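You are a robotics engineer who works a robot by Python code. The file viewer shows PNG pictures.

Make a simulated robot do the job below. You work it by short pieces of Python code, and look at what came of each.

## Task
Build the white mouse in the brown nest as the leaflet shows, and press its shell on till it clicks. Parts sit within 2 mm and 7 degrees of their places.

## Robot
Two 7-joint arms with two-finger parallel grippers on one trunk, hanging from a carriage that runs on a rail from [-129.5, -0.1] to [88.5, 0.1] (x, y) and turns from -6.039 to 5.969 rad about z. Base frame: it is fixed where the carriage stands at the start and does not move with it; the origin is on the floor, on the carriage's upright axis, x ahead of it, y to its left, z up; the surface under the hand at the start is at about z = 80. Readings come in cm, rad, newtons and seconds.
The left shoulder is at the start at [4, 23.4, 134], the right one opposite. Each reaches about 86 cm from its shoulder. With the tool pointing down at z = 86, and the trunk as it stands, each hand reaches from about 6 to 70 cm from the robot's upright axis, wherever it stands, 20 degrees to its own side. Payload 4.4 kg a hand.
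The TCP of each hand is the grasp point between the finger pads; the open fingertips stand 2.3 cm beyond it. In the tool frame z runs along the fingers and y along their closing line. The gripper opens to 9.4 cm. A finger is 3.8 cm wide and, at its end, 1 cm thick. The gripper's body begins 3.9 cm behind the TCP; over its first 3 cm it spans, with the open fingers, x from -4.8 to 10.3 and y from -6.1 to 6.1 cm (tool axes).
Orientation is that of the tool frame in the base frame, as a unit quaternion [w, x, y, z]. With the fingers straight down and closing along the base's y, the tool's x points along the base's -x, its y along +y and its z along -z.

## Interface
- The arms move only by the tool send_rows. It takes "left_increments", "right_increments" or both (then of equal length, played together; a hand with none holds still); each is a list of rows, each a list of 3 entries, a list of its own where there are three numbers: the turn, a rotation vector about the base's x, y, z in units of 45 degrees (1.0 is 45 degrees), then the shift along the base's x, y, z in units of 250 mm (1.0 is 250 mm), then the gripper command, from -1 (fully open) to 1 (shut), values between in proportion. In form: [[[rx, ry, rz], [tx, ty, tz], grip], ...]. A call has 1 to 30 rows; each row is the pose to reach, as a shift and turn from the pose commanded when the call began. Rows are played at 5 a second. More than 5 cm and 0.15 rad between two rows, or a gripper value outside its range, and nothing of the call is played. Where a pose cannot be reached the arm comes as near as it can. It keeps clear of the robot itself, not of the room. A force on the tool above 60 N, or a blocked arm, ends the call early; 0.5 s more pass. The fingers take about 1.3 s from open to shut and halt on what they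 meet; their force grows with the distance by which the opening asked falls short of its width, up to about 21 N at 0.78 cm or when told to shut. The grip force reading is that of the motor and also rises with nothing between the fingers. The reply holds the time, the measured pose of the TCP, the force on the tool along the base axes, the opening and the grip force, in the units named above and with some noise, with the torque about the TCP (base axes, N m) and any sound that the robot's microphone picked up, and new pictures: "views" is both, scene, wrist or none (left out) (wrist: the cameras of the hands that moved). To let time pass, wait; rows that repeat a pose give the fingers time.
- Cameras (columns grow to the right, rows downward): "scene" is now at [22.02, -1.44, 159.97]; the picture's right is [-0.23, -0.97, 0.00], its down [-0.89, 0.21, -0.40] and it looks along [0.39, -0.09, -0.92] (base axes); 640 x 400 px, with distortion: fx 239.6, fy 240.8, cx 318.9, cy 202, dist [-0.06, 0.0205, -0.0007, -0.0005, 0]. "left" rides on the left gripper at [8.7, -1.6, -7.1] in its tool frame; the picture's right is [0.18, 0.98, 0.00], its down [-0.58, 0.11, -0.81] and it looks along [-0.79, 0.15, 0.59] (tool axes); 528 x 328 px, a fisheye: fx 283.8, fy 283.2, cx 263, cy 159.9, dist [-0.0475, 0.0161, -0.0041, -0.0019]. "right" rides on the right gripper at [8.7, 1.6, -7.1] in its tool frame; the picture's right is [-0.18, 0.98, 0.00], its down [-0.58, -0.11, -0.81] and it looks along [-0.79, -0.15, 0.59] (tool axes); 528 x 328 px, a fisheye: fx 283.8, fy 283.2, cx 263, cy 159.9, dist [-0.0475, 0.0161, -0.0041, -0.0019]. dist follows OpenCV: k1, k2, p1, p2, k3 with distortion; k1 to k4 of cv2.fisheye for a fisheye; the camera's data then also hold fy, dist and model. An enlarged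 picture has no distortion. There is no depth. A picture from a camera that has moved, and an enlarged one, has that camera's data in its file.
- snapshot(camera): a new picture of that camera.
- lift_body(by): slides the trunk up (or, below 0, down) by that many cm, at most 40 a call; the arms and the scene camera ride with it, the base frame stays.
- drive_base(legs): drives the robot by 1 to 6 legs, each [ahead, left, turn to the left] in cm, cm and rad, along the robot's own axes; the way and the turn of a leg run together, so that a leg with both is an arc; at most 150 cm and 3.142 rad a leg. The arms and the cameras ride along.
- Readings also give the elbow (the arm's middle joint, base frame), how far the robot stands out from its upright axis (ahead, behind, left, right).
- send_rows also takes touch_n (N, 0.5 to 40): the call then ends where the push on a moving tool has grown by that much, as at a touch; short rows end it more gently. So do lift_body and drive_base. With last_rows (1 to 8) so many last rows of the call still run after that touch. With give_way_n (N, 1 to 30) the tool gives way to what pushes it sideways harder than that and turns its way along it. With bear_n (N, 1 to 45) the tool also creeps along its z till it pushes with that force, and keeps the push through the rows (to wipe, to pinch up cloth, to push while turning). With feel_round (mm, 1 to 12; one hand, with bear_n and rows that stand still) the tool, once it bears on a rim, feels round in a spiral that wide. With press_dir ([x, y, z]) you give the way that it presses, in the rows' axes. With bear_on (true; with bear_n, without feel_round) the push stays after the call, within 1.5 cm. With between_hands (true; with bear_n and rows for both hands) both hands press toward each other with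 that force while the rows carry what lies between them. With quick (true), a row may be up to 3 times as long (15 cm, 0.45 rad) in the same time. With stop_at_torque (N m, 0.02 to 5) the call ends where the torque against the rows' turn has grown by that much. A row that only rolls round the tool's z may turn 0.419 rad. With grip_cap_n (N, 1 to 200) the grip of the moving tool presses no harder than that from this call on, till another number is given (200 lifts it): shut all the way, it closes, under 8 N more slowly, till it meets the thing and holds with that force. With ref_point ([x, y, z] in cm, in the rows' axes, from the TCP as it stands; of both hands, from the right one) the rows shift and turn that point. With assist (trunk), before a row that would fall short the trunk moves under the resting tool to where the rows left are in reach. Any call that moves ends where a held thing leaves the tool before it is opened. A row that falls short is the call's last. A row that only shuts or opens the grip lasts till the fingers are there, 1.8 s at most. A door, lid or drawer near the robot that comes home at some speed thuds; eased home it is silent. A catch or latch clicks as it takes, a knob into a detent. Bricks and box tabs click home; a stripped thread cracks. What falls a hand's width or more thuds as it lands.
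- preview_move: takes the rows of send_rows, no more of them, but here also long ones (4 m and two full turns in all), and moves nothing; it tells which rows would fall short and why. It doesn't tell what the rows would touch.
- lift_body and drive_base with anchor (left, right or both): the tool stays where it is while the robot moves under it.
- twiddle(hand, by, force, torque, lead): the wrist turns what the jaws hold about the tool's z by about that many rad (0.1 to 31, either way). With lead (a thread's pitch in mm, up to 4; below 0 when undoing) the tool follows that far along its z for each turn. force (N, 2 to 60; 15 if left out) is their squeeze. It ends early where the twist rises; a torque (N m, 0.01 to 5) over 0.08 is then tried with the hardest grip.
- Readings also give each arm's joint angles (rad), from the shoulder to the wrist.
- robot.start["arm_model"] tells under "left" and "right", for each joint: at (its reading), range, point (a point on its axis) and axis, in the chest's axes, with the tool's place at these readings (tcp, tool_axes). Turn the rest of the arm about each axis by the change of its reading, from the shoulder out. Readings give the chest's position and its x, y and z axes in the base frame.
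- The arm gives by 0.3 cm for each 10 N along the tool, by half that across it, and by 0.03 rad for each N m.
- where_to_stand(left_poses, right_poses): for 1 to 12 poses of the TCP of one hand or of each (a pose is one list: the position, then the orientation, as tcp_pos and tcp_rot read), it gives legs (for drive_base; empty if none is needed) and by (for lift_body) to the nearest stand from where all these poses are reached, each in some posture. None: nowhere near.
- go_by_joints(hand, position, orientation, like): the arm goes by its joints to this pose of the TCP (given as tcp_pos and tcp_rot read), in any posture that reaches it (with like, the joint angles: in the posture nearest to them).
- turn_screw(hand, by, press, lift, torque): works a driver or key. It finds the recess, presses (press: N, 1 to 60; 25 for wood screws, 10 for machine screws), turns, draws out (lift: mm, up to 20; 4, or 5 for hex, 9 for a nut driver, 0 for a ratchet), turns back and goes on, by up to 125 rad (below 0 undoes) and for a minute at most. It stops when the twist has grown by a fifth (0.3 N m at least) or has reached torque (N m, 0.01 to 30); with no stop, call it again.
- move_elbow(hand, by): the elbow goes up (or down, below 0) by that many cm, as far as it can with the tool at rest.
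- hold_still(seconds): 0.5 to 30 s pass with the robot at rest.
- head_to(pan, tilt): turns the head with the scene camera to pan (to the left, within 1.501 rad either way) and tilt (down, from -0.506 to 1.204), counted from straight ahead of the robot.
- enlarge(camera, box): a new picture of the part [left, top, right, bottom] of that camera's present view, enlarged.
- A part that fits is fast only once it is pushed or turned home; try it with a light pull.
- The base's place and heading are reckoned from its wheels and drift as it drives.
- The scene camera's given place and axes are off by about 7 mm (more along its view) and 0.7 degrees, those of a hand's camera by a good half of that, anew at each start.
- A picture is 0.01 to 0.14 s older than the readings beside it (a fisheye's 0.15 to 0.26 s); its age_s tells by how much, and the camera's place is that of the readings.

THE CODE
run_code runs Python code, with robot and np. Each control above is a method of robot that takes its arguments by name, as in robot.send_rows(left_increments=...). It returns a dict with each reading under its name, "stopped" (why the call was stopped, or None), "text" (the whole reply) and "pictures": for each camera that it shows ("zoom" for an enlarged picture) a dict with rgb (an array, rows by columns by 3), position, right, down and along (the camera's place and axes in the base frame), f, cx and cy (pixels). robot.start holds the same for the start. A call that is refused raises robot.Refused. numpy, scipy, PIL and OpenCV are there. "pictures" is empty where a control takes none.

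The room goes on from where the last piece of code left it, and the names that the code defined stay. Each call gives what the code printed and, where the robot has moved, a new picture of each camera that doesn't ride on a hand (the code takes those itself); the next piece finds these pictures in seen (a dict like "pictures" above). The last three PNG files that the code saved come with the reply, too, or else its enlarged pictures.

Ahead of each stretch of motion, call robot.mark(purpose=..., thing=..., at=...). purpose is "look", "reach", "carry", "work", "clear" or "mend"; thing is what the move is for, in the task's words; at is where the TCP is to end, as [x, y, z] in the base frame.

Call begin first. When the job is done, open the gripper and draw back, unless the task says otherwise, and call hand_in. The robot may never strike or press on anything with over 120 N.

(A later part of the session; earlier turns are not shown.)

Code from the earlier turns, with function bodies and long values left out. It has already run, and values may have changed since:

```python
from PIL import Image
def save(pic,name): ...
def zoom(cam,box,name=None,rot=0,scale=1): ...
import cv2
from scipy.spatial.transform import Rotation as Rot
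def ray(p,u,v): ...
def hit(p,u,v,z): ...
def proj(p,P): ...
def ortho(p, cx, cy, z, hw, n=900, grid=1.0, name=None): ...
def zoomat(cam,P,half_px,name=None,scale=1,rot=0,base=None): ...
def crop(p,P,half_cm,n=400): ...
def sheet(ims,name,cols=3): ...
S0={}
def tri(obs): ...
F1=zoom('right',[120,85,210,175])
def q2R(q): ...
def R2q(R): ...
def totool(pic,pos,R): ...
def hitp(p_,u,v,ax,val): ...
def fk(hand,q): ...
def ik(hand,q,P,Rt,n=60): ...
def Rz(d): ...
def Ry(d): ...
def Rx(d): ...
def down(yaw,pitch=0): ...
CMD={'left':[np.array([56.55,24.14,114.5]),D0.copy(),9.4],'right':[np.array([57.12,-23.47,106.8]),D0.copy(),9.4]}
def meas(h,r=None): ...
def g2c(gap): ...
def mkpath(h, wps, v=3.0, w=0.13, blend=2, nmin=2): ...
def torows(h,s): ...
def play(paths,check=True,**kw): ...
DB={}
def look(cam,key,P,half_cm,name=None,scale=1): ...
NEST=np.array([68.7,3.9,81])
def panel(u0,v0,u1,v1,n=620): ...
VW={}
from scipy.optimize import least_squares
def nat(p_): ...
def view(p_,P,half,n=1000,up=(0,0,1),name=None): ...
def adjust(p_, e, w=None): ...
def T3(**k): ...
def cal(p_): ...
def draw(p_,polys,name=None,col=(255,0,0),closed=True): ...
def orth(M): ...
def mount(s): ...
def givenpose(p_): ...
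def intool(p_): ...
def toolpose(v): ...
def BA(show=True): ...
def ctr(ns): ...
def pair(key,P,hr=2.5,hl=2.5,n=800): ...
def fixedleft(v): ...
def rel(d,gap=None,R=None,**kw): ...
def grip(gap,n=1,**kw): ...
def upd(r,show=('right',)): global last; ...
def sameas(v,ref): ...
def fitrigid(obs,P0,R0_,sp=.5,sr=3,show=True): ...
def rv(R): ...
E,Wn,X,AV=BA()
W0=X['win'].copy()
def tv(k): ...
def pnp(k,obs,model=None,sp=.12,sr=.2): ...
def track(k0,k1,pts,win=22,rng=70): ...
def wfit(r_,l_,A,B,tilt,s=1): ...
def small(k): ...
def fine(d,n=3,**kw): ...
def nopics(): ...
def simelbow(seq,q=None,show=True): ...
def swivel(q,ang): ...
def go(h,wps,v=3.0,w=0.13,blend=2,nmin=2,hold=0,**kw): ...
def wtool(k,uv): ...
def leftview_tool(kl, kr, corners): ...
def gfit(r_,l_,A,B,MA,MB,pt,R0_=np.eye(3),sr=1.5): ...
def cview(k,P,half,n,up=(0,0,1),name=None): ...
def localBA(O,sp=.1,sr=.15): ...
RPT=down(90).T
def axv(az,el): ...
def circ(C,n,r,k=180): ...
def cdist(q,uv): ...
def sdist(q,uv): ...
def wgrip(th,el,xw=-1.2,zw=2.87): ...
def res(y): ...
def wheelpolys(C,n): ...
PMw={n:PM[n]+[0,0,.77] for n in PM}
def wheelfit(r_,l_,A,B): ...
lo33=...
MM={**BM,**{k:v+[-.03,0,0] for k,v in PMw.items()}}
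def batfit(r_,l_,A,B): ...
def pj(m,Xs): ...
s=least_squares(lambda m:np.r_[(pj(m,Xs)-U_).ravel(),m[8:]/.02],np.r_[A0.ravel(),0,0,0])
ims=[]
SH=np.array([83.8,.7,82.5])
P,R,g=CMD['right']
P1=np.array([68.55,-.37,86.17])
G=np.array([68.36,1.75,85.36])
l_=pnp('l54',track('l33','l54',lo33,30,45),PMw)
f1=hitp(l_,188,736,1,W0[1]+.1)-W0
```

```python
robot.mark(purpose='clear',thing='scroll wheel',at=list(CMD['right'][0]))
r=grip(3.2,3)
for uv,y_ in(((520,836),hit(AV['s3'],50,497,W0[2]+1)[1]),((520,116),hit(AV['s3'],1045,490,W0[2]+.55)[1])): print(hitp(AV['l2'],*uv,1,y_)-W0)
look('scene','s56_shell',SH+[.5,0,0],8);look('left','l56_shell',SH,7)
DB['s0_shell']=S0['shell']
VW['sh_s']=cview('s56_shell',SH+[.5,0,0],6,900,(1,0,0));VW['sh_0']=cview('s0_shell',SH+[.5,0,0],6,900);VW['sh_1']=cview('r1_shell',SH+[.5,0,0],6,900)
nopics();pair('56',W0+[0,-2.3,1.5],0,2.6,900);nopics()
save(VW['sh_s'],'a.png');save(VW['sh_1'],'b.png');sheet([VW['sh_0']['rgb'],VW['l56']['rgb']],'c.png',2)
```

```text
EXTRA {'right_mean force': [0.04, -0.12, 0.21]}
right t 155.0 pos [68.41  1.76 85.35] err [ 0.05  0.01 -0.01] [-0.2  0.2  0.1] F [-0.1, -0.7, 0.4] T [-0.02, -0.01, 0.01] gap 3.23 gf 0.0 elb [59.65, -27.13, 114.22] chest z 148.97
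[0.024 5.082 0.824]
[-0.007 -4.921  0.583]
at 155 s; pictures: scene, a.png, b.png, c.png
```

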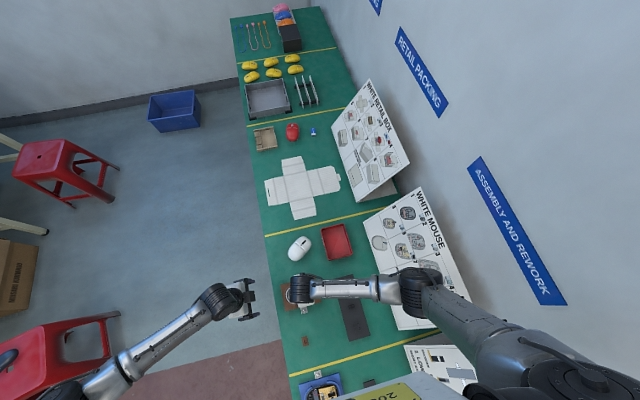

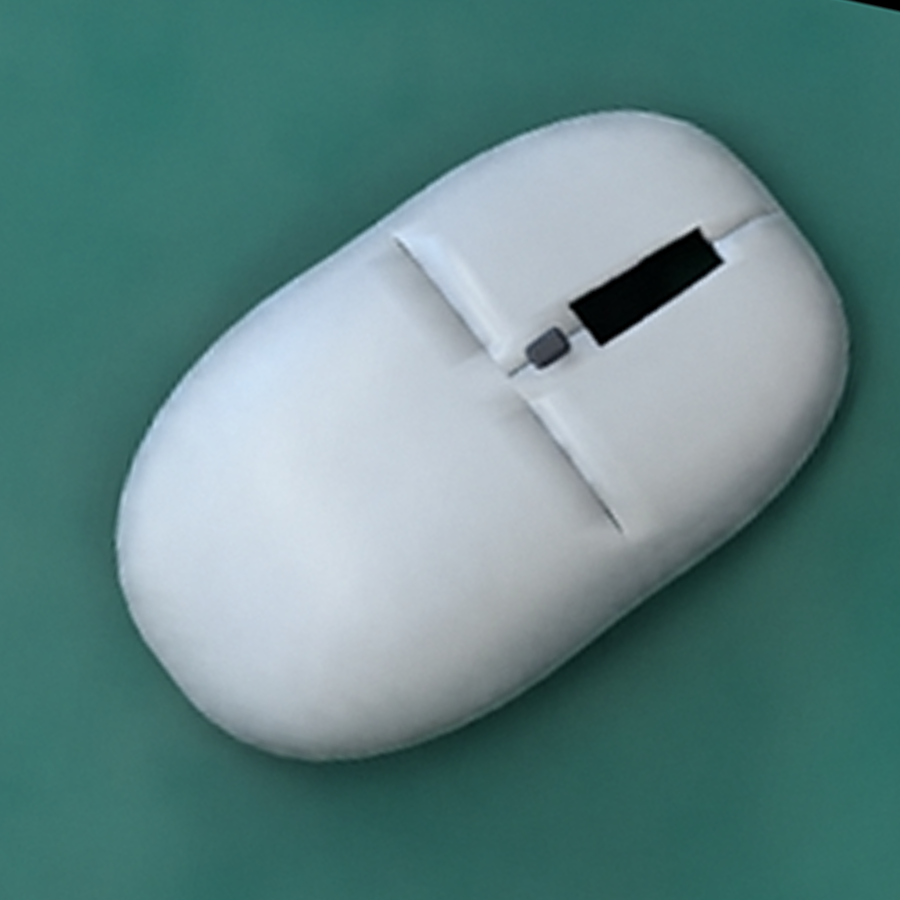

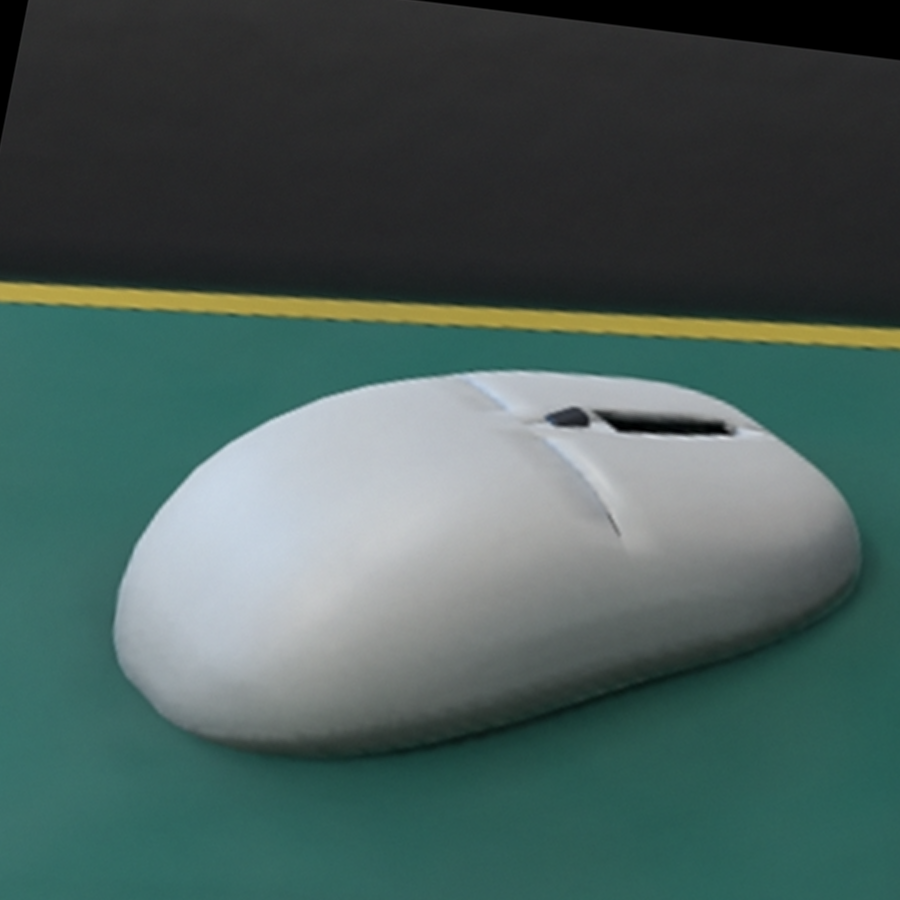

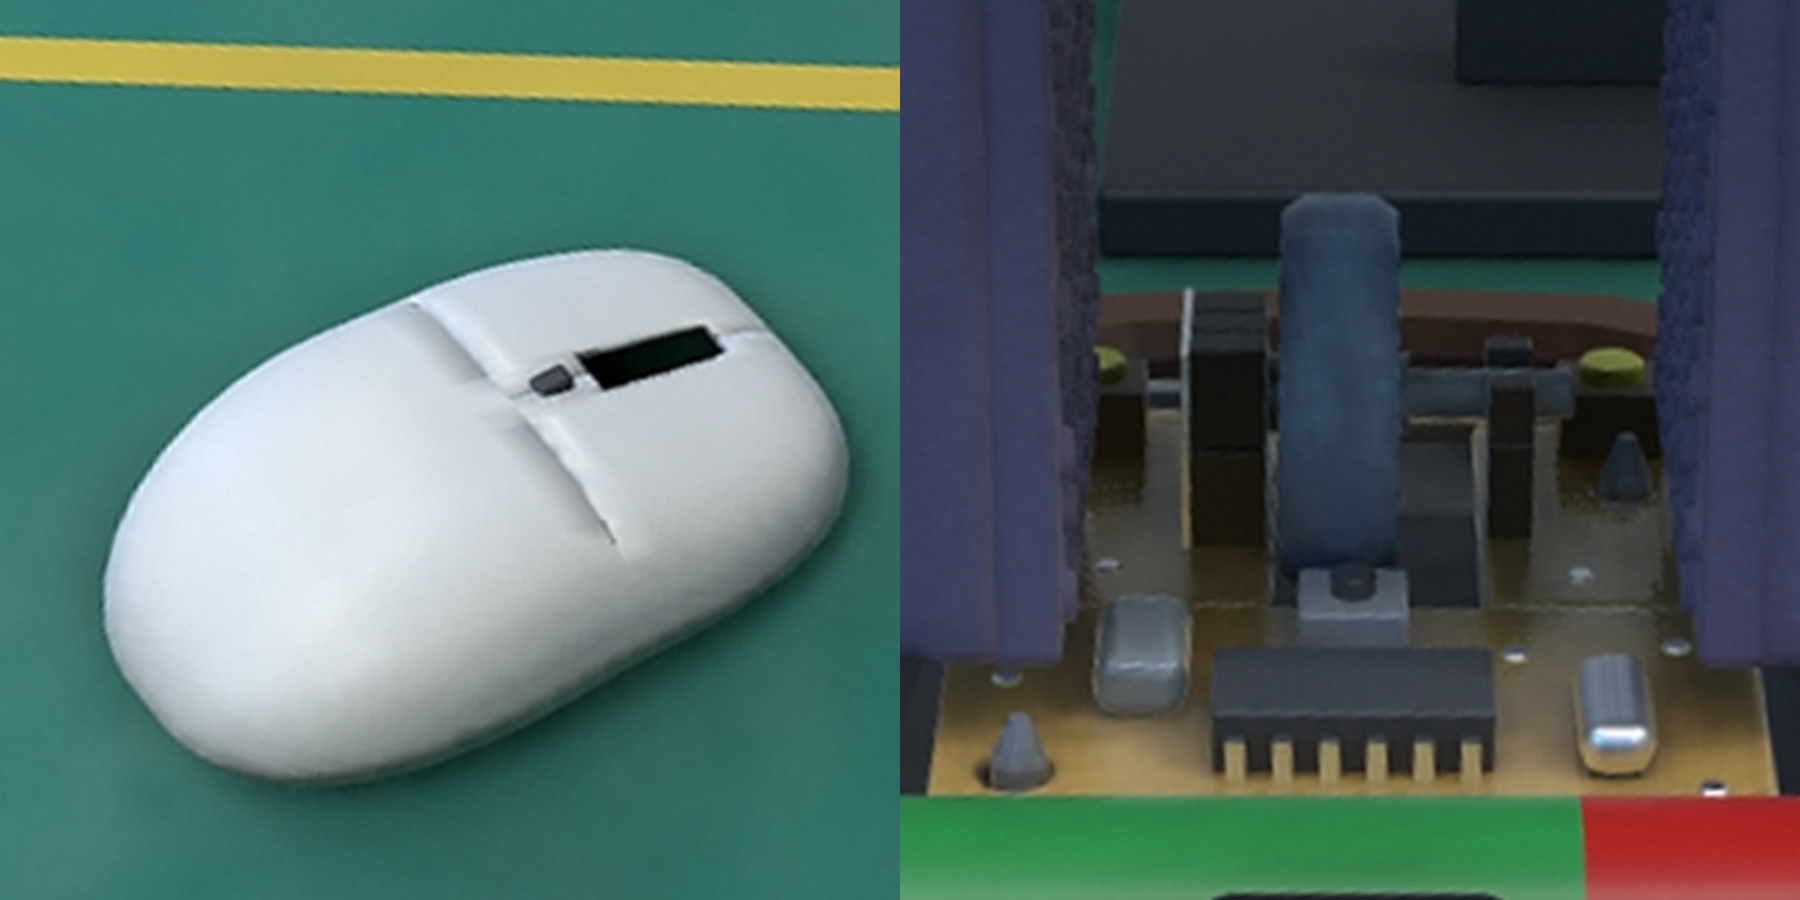

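```python
def contour(mask):
    mask=cv2.morphologyEx(mask.astype(np.uint8),cv2.MORPH_OPEN,np.ones((5,5),np.uint8))
    return max(cv2.findContours(mask,cv2.RETR_EXTERNAL,cv2.CHAIN_APPROX_NONE)[0],key=cv2.contourArea)[:,0].astype(float)
im=VW['s3']['rgb'].astype(int);cb=contour((im[...,2]>im[...,0])&(im[...,2]>85))[::8]
ob=np.array([hit(AV['s3'],*uv,W0[2]+.65)-W0 for uv in cb])[:,:2]
th=np.arctan2(ob[:,0],ob[:,1]);rr=np.hypot(*ob.T)
Bf=lambda t:np.cos(np.outer(t,np.arange(15)))
co=least_squares(lambda c:Bf(th)@c-rr,np.zeros(15),loss='soft_l1',f_scale=.03).x;print('outline rms',np.std(Bf(th)@co-rr))
tt=np.linspace(-np.pi,np.pi,361);OUT=np.c_[np.sin(tt),np.cos(tt)]*(Bf(tt)@co)[:,None]
print(OUT.min(0),OUT.max(0),[(y_,round(float(np.interp(y_,OUT[180:,1][::-1],OUT[180:,0][::-1])),2)) for y_ in(-3,-2,-1,0,1,2,3)])
im=VW['sh_s']['rgb'].astype(int);cs_=contour(im[...,0]>.72*im[...,1])[::8]
OS={'sh_s':dict(sPT=(569,306),sMT=(601,347),sPN=(700,227),sMN=(725,261),dpi=(547,346),gM=(623,532),gP=(393,236)),
'sh_1':dict(sPT=(593,409),sMT=(618,432),sMN=(737,434),dpi=(568,414),gM=(620,537)),
'sh_0':dict(sPT=(575,355),sMT=(604,390),sPN=(706,325),sMN=(725,350),dpi=(551,379),gM=(616,545),gP=(411,301))}
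XS=localBA(OS,.08,.08)
v=AV['sh_s'];os_=np.array([hit(v,*uv,80.45) for uv in cs_])[:,:2]
def res(p_):
    q=(os_-p_[:2])@Rz(p_[2])[:2,:2];return np.hypot(*q.T)-Bf(np.arctan2(q[:,0],q[:,1]))@co-p_[3]
f=least_squares(res,[84,1,35,0],loss='soft_l1',f_scale=.05);print(f.x,np.std(f.fun))
Osh=np.r_[f.x[:2],79.94];ysh=f.x[2]
SM={n:Rz(ysh).T@(XS[n]-Osh) for n in XS}
for n in SM: print(n,SM[n])
nopics();sheet([cv2.resize(draw(AV[k],[np.c_[OUT,np.full(361,h_)]@Rz(ysh).T+Osh for h_ in(0,.5)]),(650,650)) for k in('sh_s','sh_1')],'a.png',2)
```

```text
outline rms 0.012084338163476274
[-3.227 -5.187] [3.227 5.433] [(-3, 2.98), (-2, 3.16), (-1, 3.19), (0, 3.19), (1, 3.22), (2, 3.19), (3, 2.99)]
sh_s 1.54 {'sMN': [-4.3, 0.2], 'gP': [3.6, -0.1]} [ 0.035 -0.015 -0.048] [-0.012 -0.037 -0.017]
sh_1 1.33 {'sMN': [3.5, -0.0]} [-0.041  0.013  0.002] [-0.009  0.017 -0.003]
sh_0 1.08 {'gP': [-3.6, -0.2]} [0.006 0.001 0.045] [ 0.005 -0.059  0.03 ]
[85.093  0.262 35.924  0.019] 0.027799147659454366
dpi [ 0.044 -1.19   2.368]
gM [-2.522 -0.512  1.918]
gP [ 2.606 -0.537  1.875]
sMN [-0.243 -3.899  1.459]
sMT [-0.347 -1.789  2.116]
sPN [ 0.329 -3.974  1.373]
sPT [ 0.357 -1.792  2.143]
at 155 s; pictures: a.png
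```

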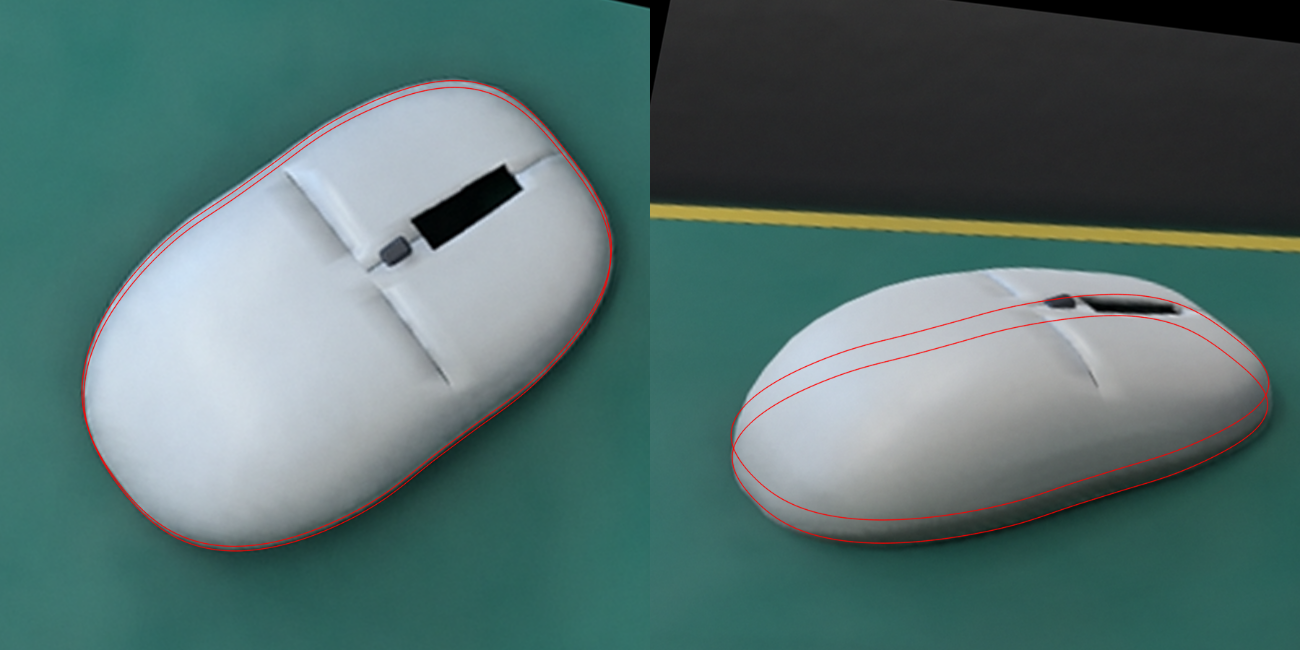

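```python
ZT=79.945;OFF=np.array([-.04,-.03,0]);Rg=down(90+ysh)
Pg=Osh+Rz(ysh)@[0,.15,0]-OFF;Pg[2]=ZT+.33+2.3
robot.mark(purpose='reach',thing='shell',at=list(Pg))
P0=CMD['right'][0]
r=go('right',[(P0+[0,0,3],None,3.2),(Pg+[0,0,4.5],Rg,8.2),(Pg,Rg,8.2)],v=2.0,hold=2)
nopics();pair('57',Osh+[0,0,1],6.5,0,1000)
look('left','l57_nest',NEST,4.5);look('scene','s57_nest',NEST,7);VW['s57']=cview('s57_nest',W0+[0,0,.8],5.8,900,(1,0,0),'b.png');VW['l57']=cview('l57_nest',W0+[0,0,1],3.9,900,name='c.png')
```

```text
EXTRA {'right_mean force': [0.57, 0.09, -0.27]}
right t 158.5 pos [85.06  0.37 82.47] err [ 0.02 -0.04 -0.1 ] [ 0.1 -0.1 -0.2] F [0.2, -0.2, 0.0] T [0.0, 0.01, 0.0] gap 8.18 gf 0.0 elb [68.22, -19.12, 119.15] chest z 148.96
at 159 s; pictures: scene, a.png, b.png, c.png
```

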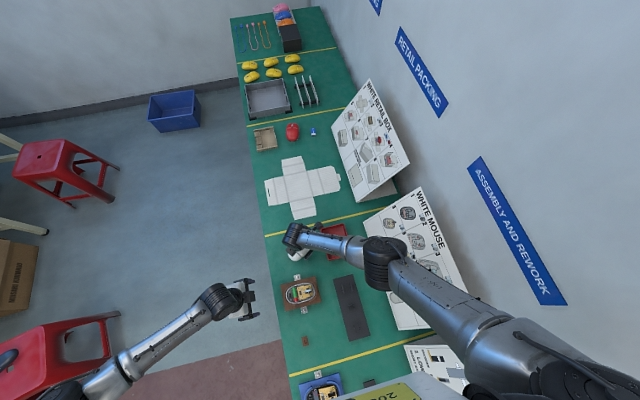

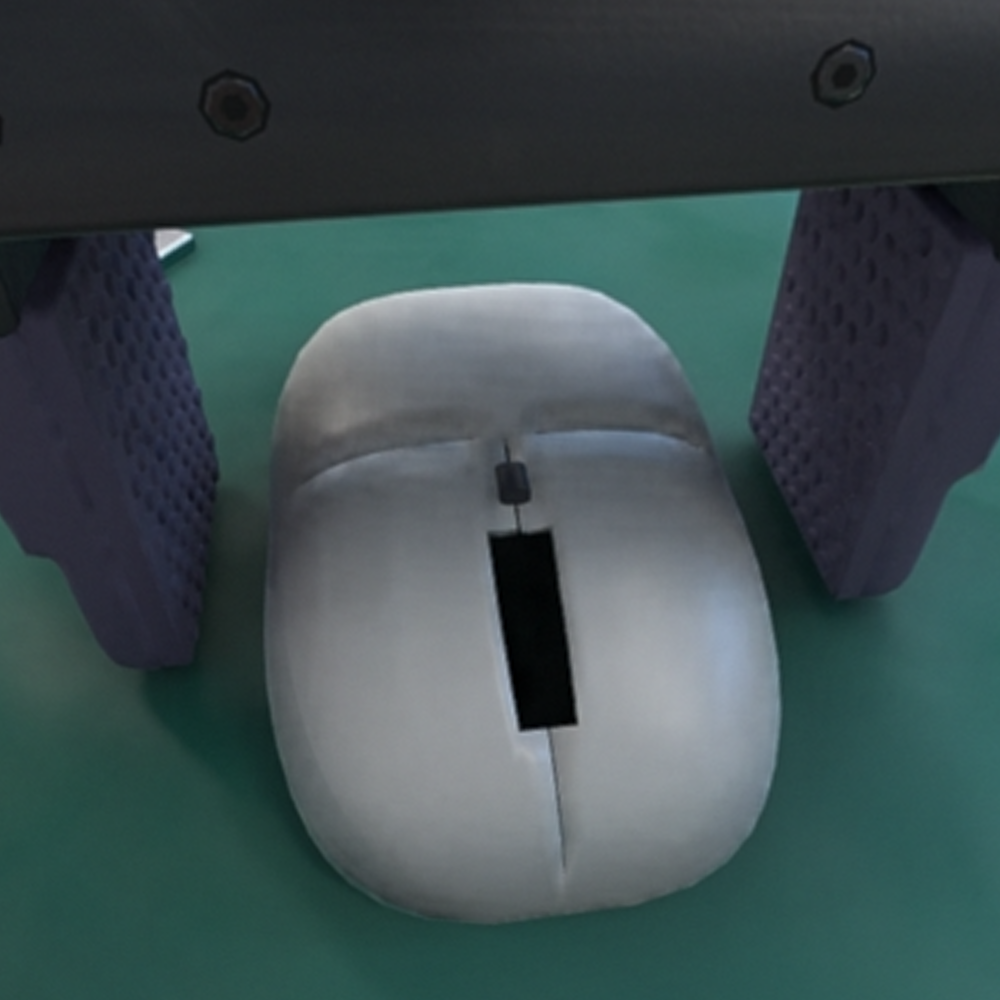

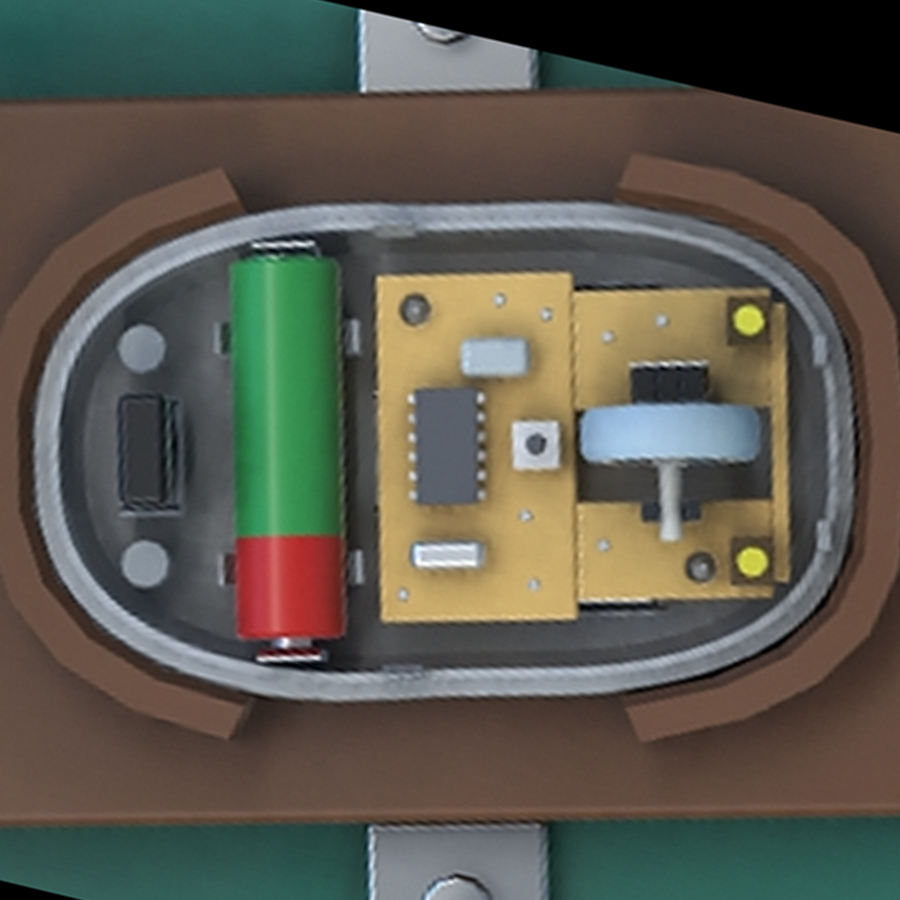

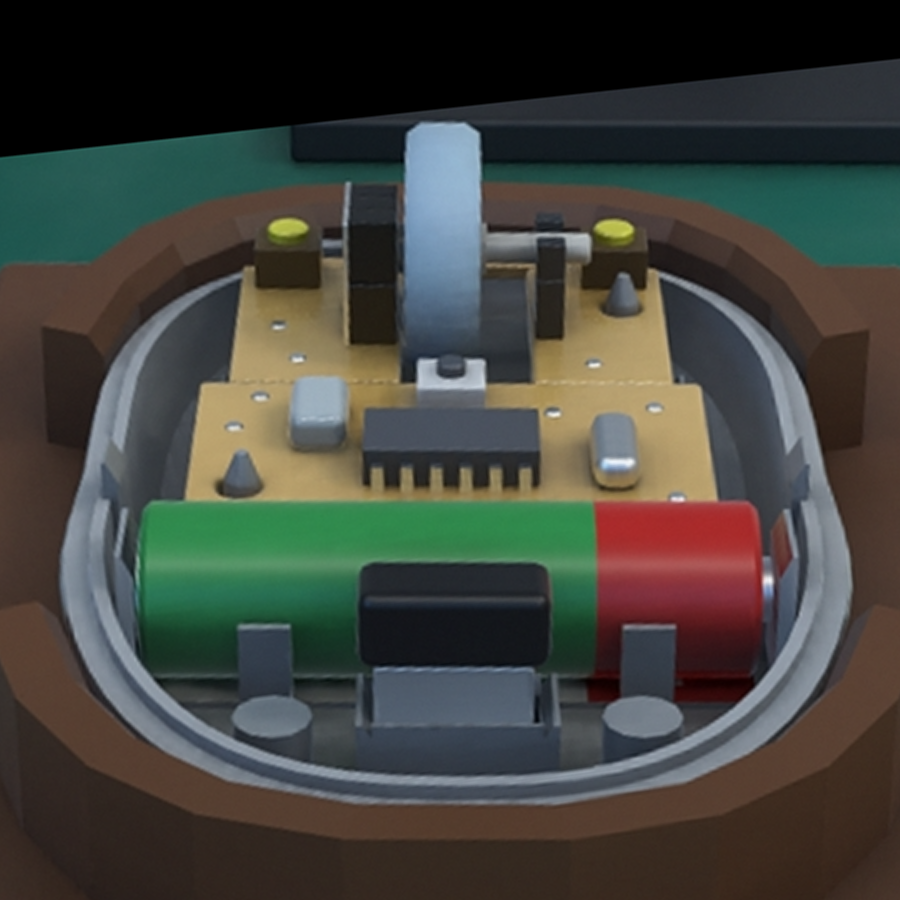

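```python
l_=pnp('l57',dict(tailP=(272,716),tailM=(643,715),pinPT=(240,453),pinMN=(623,274),slotPT=(356,727),slotMT=(560,727),redT=(588,701)))
print('battery axis',hitp(l_,450,589.5,1,W0[1]+2.09)-W0,'board',[ (hitp(l_,*uv,1,W0[1]+PMw[n][1])-W0-PMw[n]).round(2) for n,uv in dict(d8=(279,325),d4=(594,363),d5=(235,427),d1=(677,497)).items()],'axle end',hitp(l_,591,248,1,W0[1]-2.9)-W0,'cap bottom',hitp(l_,455,666,1,W0[1]+4.15)-W0)
v=tv('r57');oS=dict(sMT=(488,532),sPT=(551,526),sMN=(520,731),sPN=(578,725),dpi=(512,479))
Pt_,Rt_=fitrigid([(v,uv,SM[n]) for n,uv in oS.items()],np.array([.15,0,2.63]),RPT,sp=.15,sr=1);print(Pt_,rv(Rt_@RPT.T))
assert abs(Pt_[1])<.3
r=grip(0,3,grip_cap_n=12)
nopics();pair('58',Osh+[0,0,1],6.5,0,1000);nopics();Image.fromarray(VW['r58']['rgb']).resize((600,600)).save('a.png')
```

```text
l57 pnp res [-0.3  0.  -0.5  0.4  0.3 -1.4  0.5  0.6 -0.1  0.5 -0.5 -0.4  0.8  0.4] [ 0.113  0.09  -0.023] [ 0.048 -0.234 -0.282]
battery axis [0.046 2.09  0.702] board [array([ 0.01,  0.  , -0.01]), array([ 0.01, -0.  , -0.03]), array([ 0.01, -0.  , -0.01]), array([ 0.02,  0.  , -0.04])] axle end [-1.286 -2.9    1.503] cap bottom [0.018 4.15  1.209]
res [-1.   1.7 -2.5  0.1  1.7 -5.6 -0.3  4.8  2.1 -0.7]
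[0.189 0.052 2.424] [ 0.67 -0.22 -0.02]
EXTRA {'right_mean force': [-0.02, -0.03, -0.16]}
right t 160.5 pos [85.05  0.35 82.45] err [ 0.01 -0.06 -0.12] [ 0.  -0.2  0.2] F [0.6, 1.3, -0.2] T [0.01, -0.01, -0.01] gap 6.32 gf 12.4 elb [68.22, -19.12, 119.15] chest z 148.96
at 161 s; pictures: scene, a.png
```

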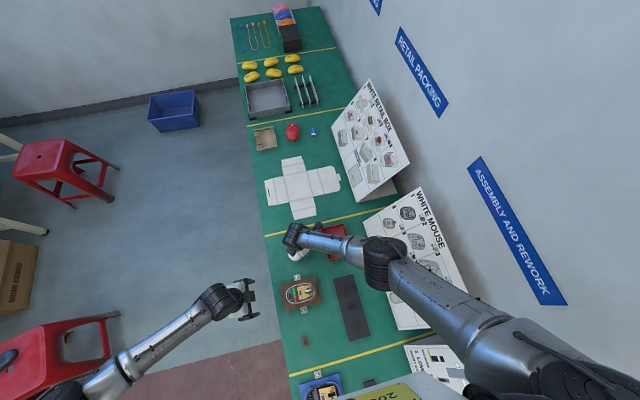

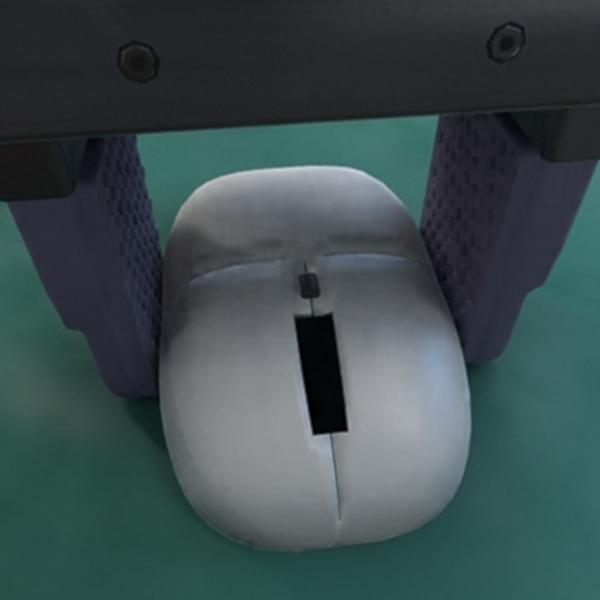

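```python
sht=np.array([.17,0,2.5]);CM=np.array([68.50,3.53,81.75])
Rp=Rx(1.4)@down(90);Pp=CM+[.03,0,2.0]-Rp@sht
robot.mark(purpose='carry',thing='shell',at=list(Pp+[0,0,-1.3]))
P0=CMD['right'][0]
r=go('right',[(P0+[0,0,6],None,None),(Pp+[0,0,2.5],Rp,None),(Pp,Rp,None)],v=2.0,hold=2)
nopics();pair('59',W0+[0,-2.5,1.8],6.0,4.8,1100);
```

```text
EXTRA {'right_mean force': [0.44, 0.09, -0.57]}
right t 164.0 pos [68.53  3.77 86.24] err [ 0.    0.13 -0.01] [-0.2 -0.2  0.3] F [0.1, -0.3, 0.2] T [-0.02, 0.01, -0.03] gap 6.32 gf 12.1 elb [59.99, -25.85, 114.41] chest z 148.96
at 164 s; pictures: scene, a.png, b.png
```

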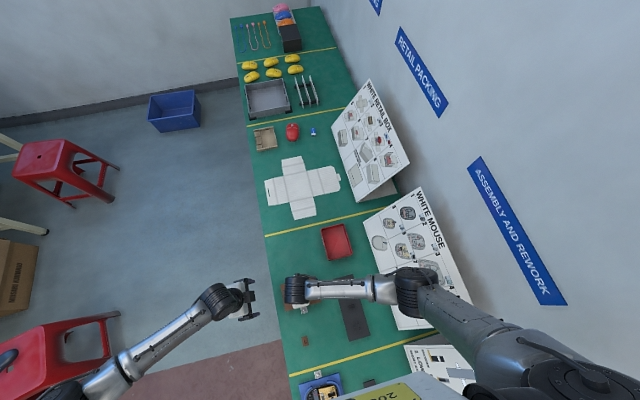

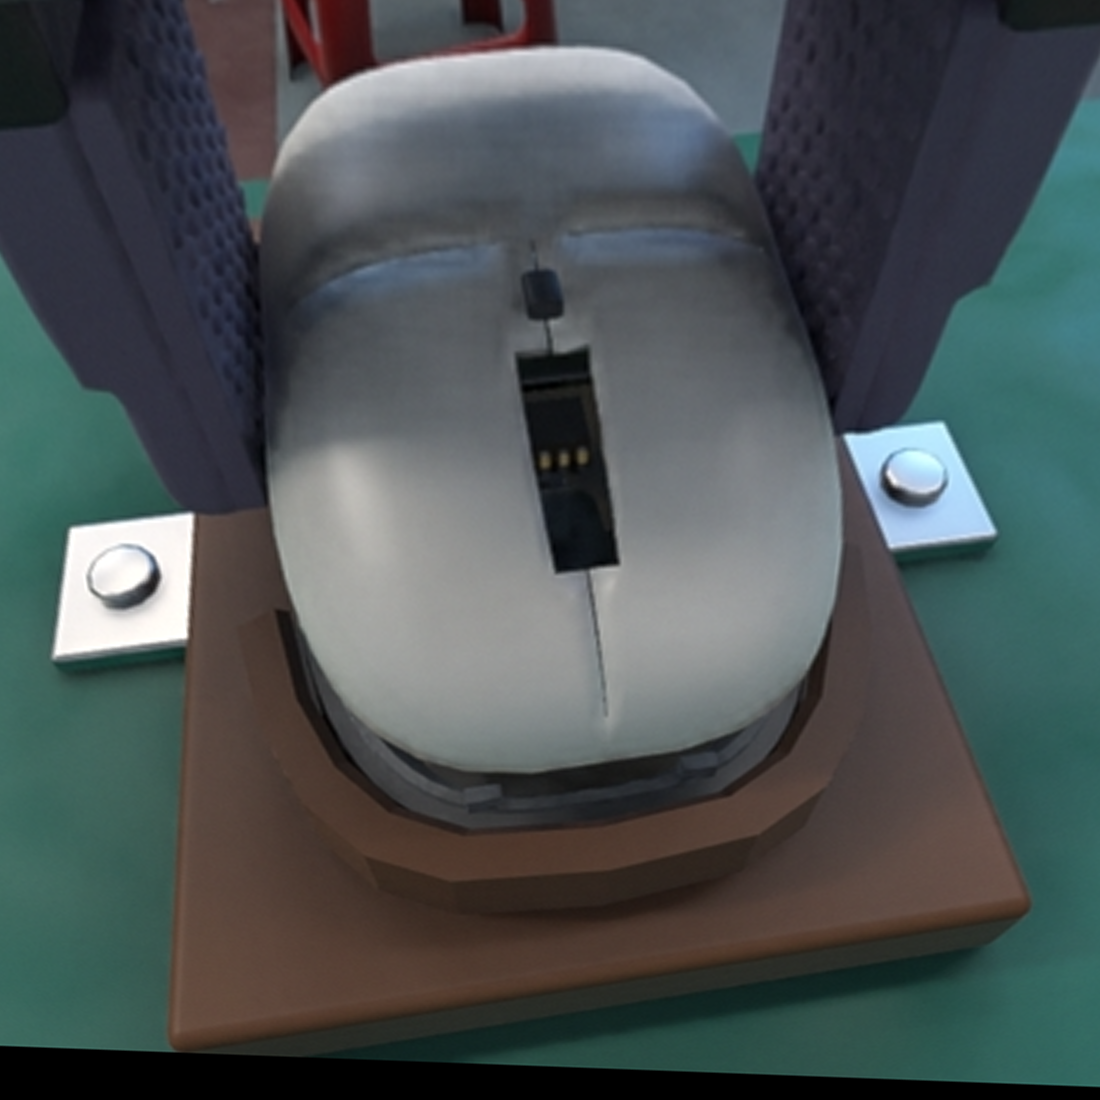

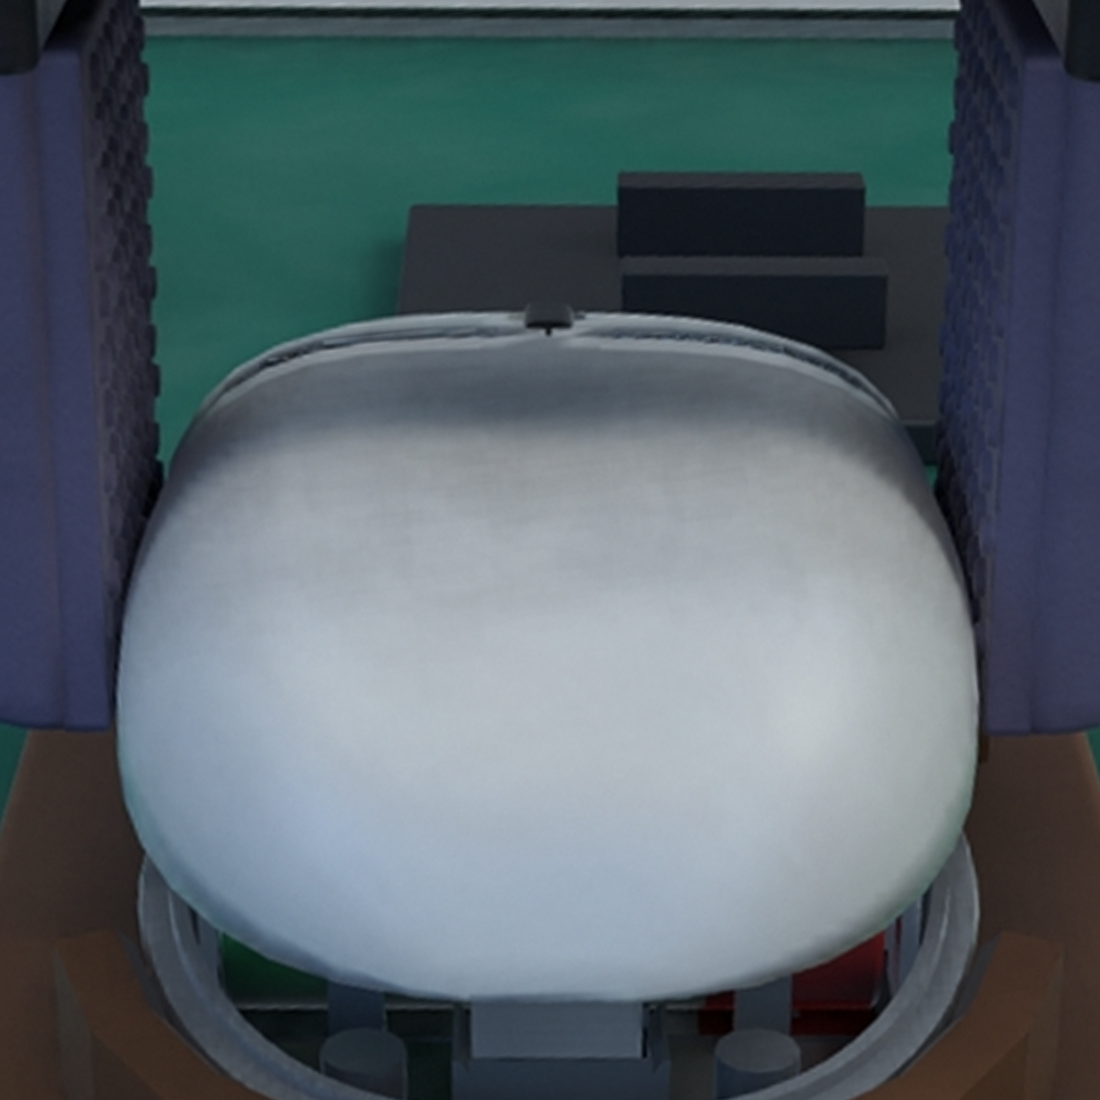

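```python
cP,e=T3(s0=(726,94),r1=(728,165),l0=(171,168));print(cP-W0,e);cP=cP-W0
cT,e=T3(s0=(511,74),r1=(497,136),r0=(1054,295));print(cT-W0,e);cT=cT-W0
print(track('s41','s57',dict(nestMN=(641,743),nestPT=(221,168),hookP=(818,352),hookM=(822,537),tailP=(141,349),tailM=(144,565)),14,8))
bo=np.array([.02,-.01,0])
MM.update(cPN=cP-bo,cPT=cT-bo,cMN=cP*[-1,1,1]-bo,cMT=cT*[-1,1,1]-bo)
ro59=dict(hookM=(481,793),hookP=(700,759),cPN=(998,533),cPT=(944,421),cMN=(52,659),cMT=(69,526))
lo59=dict(tailP=(364,1048),tailM=(759,1050),redT=(699,1033),slotPT=(453,1058),slotMT=(670,1059))
r_=pnp('r59',ro59,MM);l_=pnp('l59',lo59,MM)
print('dpi',tri([(r_,543,289),(l_,548,309)])[0]-W0,'seated model',Rx(1.4)@SM['dpi']+[0,0,.53])
zr=np.polyval(np.polyfit([-5.19,0,5.43],[.41,.74,.66],2),OUT[:,1]);RIM=np.c_[OUT,zr]
def shellfit(r_,l_,A,B):
    def res(y):
        pts=RIM@Rot.from_rotvec(y[3:]).as_matrix().T+y[:3]+W0
        return np.r_[sdist(proj(r_,pts),A),sdist(proj(l_,pts),B),y[3:]/np.radians([.5,.3,1])]
    s=least_squares(res,[0,0,1.4,0,0,0]);print('shell',s.x[:3],np.degrees(s.x[3:]),s.fun.round(1));return s.x
ys=shellfit(r_,l_,[(300,630),(345,703),(400,751),(470,771),(590,764),(680,750),(760,715),(815,655)],[(145,848),(220,935),(330,979),(480,998),(630,1001),(770,980),(880,932),(960,835)])
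P,R=toolpose(r_);print(P+R@sht-W0,rv(R@CMD['right'][1].T))
```

```text
[ 6.963 -1.038 -1.397] [0.009, 0.003, 0.009]
[ 6.996  1.263 -1.455] [0.016, 0.005, 0.013]
lost tailP -0.04
lost tailM 0.26
{'nestMN': (2, 0), 'nestPT': (1, 0), 'hookP': (0, -5), 'hookM': (1, -3)}
{'nestMN': (643, 743), 'nestPT': (222, 168), 'hookP': (818, 347), 'hookM': (823, 534)}
r59 pnp res [ 1.2 -0.5 -0.8  2.  -0.2 -0.9 -0.   0.2  0.  -2.8 -0.6  1.8] [-0.087  0.01  -0.062] [ 0.171  0.211 -0.079]
l59 pnp res [-0.5 -1.3 -1.  -1.5  2.   0.2 -0.1  1.6 -0.4  1. ] [ 0.108  0.091 -0.028] [ 0.055  0.038 -0.039]
dpi [ 0.07  -1.113  4.399] seated model [ 0.044 -1.247  2.868]
shell [0.06  0.099 1.282] [ 0.136 -0.097 -0.842] [ 3.1 -1.2  1.3  0.7 -2.  -0.5 -1.   4.   0.5  4.3 -0.6 -3.9 -1.  -0.2  2.8  1.   0.3 -0.3 -0.8]
[0.033 0.103 1.933] [-0.14 -0.15  0.22]
at 164 s; pictures: none, as the robot has not moved
```

```python
P,R,g=CMD['right'];P=P+[-.04,-.10,0];R=Rz(.35)@R
r=play({'right':[(P+[0,0,-z],R,g) for z in(.1,.35,.6,.8,.95,1.05,1.15,1.15,1.15,1.15)]},touch_n=4)
nopics();pair('60',W0+[0,-2.5,1.8],6.0,0,1100);pair('60',W0+[0,0,1.4],0,4.3,1100);
```

```text
EXTRA {'right_mean force': [0.18, 0.0, -0.39]}
right t 166.2 pos [68.41  3.53 85.15] err [-0.08 -0.01  0.05] [-0.2 -0.2 -0. ] F [0.2, -1.1, -0.7] T [-0.01, -0.03, 0.02] gap 6.32 gf 12.2 elb [60.06, -25.77, 114.24] chest z 148.96
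at 166 s; pictures: scene, a.png, b.png
```

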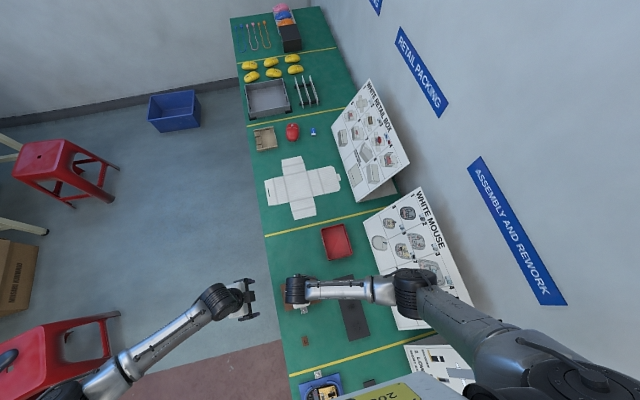

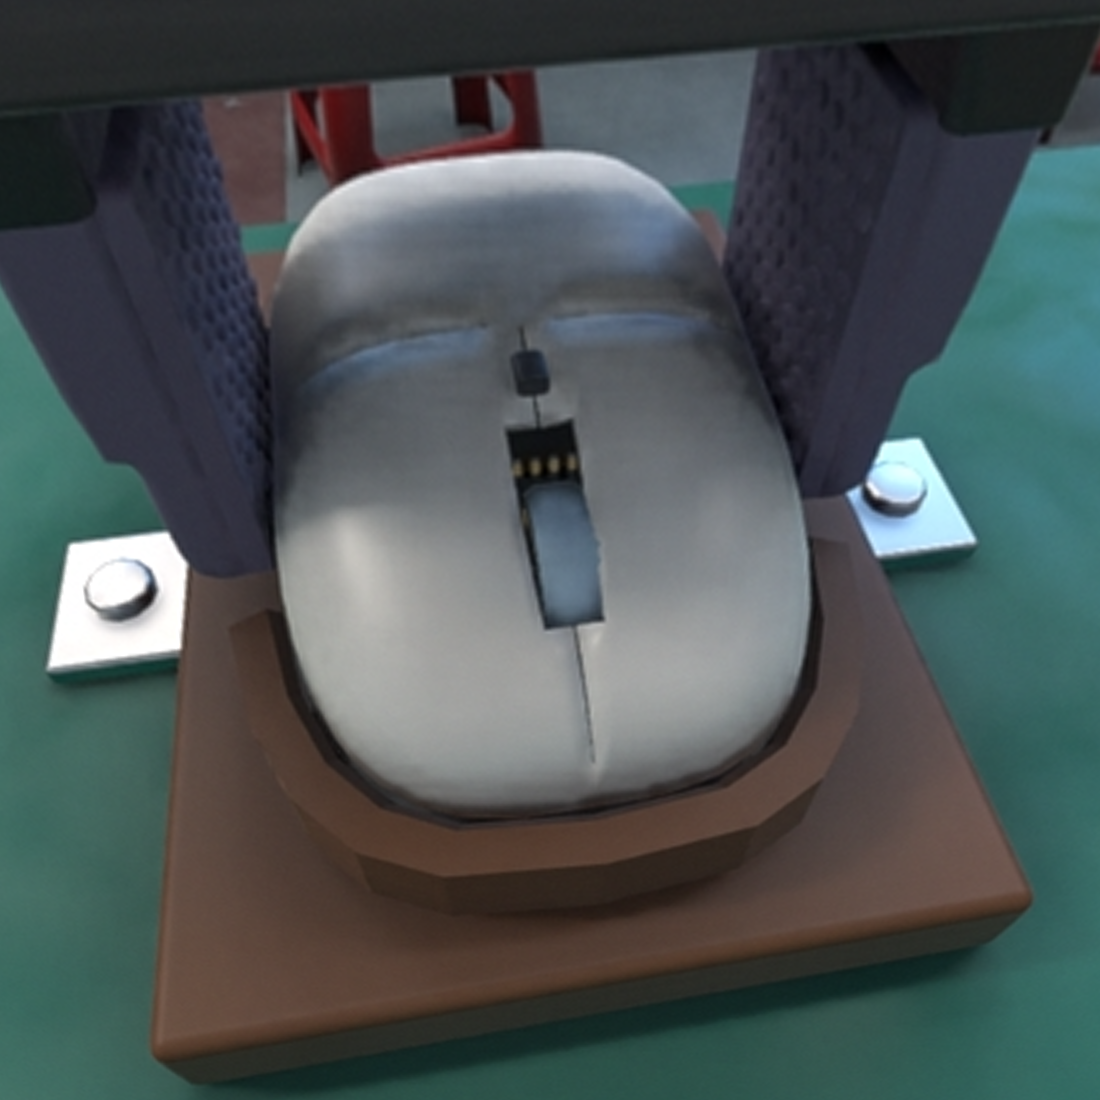

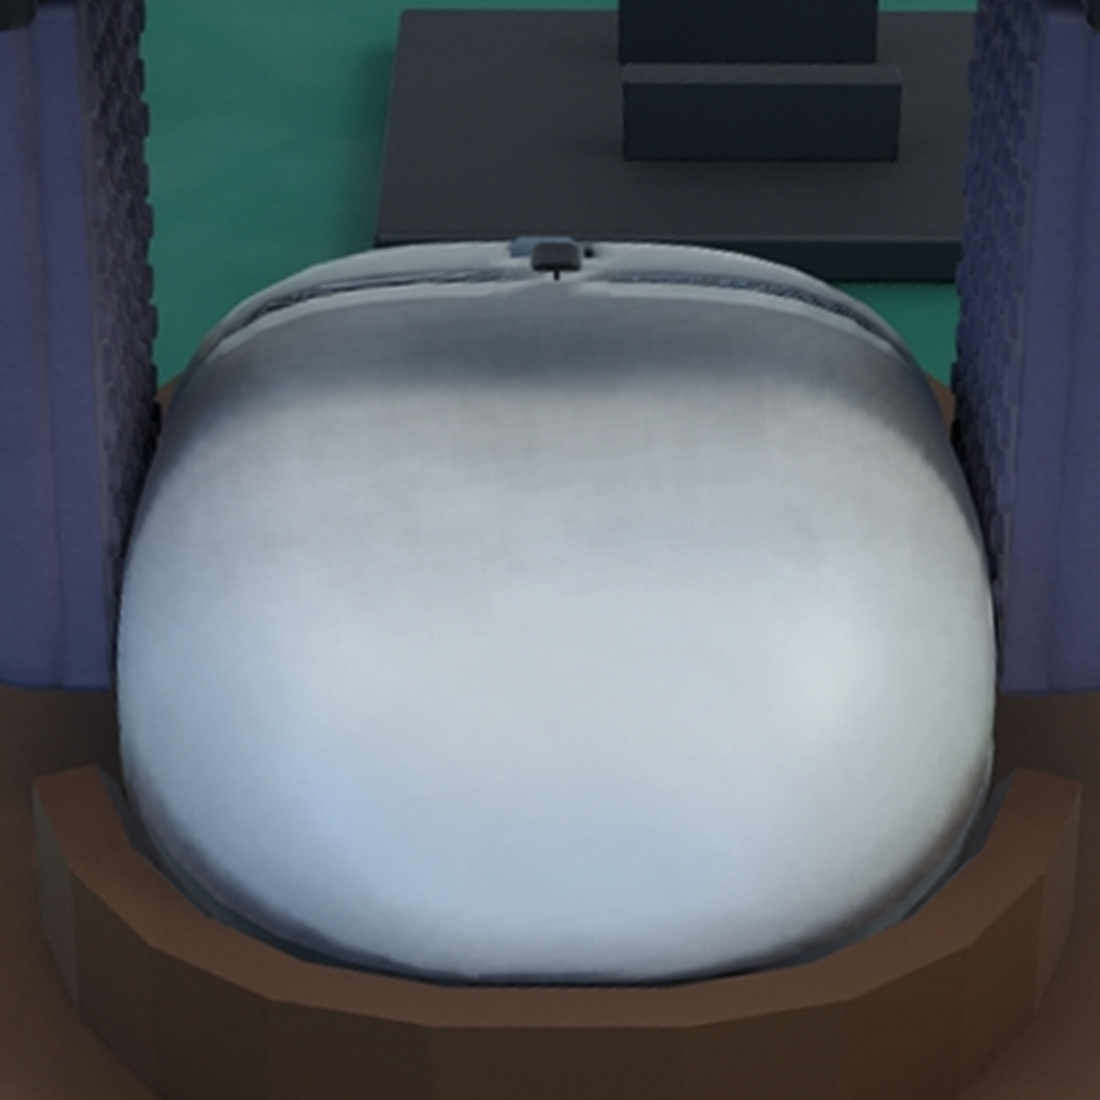

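```python
robot.mark(purpose="carry",thing="shell",at=[68.49,3.54,84.75])
P,R,g=CMD['right']
rows=[(P+np.array([0,0,-d]),R,g) for d in (.1,.2,.3,.38,.45,.5,.5)]
r=play({'right':rows},touch_n=4.5)
print(r['text'][:1500])
pair('s5',W0+[0,-1,1.8],5,6,900)
```

```text
STOPPED stopped in row 4 (right hand): the force on the tool changed by as much as was asked; the commanded pose now lies on the row's line, as far along as the tool got
EXTRA {'heard': 'snap', 'stopped in row 4 (right hand)': "the force on the tool changed by as much as was asked; the commanded pose now lies on the row's line, as far along as the tool got"}
right t 167.5 pos [68.37  3.46 84.99] err [0. 0. 0.] [-0.2 -0.2 -0. ] F [0.1, 0.5, -0.6] T [0.01, 0.0, -0.02] gap 6.32 gf 11.7 elb [60.06, -25.65, 113.99] chest z 148.96
time: 167.5
left_tcp_pos: [70.38, 19.91, 91.29]
left_tcp_rot: [0.092, 0.701, 0.701, -0.09]
left_ft_force: [-0.4, 0.2, 0.4]
left_wrist_torque: [-0.01, 0.0, 0.02]
left_finger_gap: 9.39
left_gripper_force: 0.0
left_joint angles: [0.286, 0.808, -1.244, 1.803, 0.716, -0.937, -0.578]
left_elbow: [54.73, 48.47, 122.27]
right_tcp_pos: [68.37, 3.46, 84.99]
right_tcp_rot: [-0.009, 0.709, -0.705, -0.006]
right_ft_force: [0.1, 0.5, -0.6]
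right_wrist_torque: [0.01, 0.0, -0.02]
right_finger_gap: 6.32
right_gripper_force: 11.7
right_joint angles: [0.37, 0.14, -1.466, 1.323, 0.407, -1.23, -0.253]
right_elbow: [60.06, -25.65, 113.99]
right joints allow a turn about the tool's z of: [2.793, -3.491]
trunk travel left (down, up): [-62.7, 14.3]
robot x, y, heading: [42.21, 0.07, 0.002]
stands out: [34.4, 9.4, 56.3, 32.5]
chest position: [41.93, 0.06, 148.96]
chest axes: [[1.0, -0.0008, 0.0], [0.0008, 1.0, 0.0], [0.0, 0.0, 1.0]]
head pan, tilt: [-0.234, 1.162]
heard: snap
stopped in row 4 (right hand): the force on the tool changed by as much as was asked; the commanded pose now lies on the row's line, as far along as the tool got
at 167 s; pictures: scene, a.png, b.png
```

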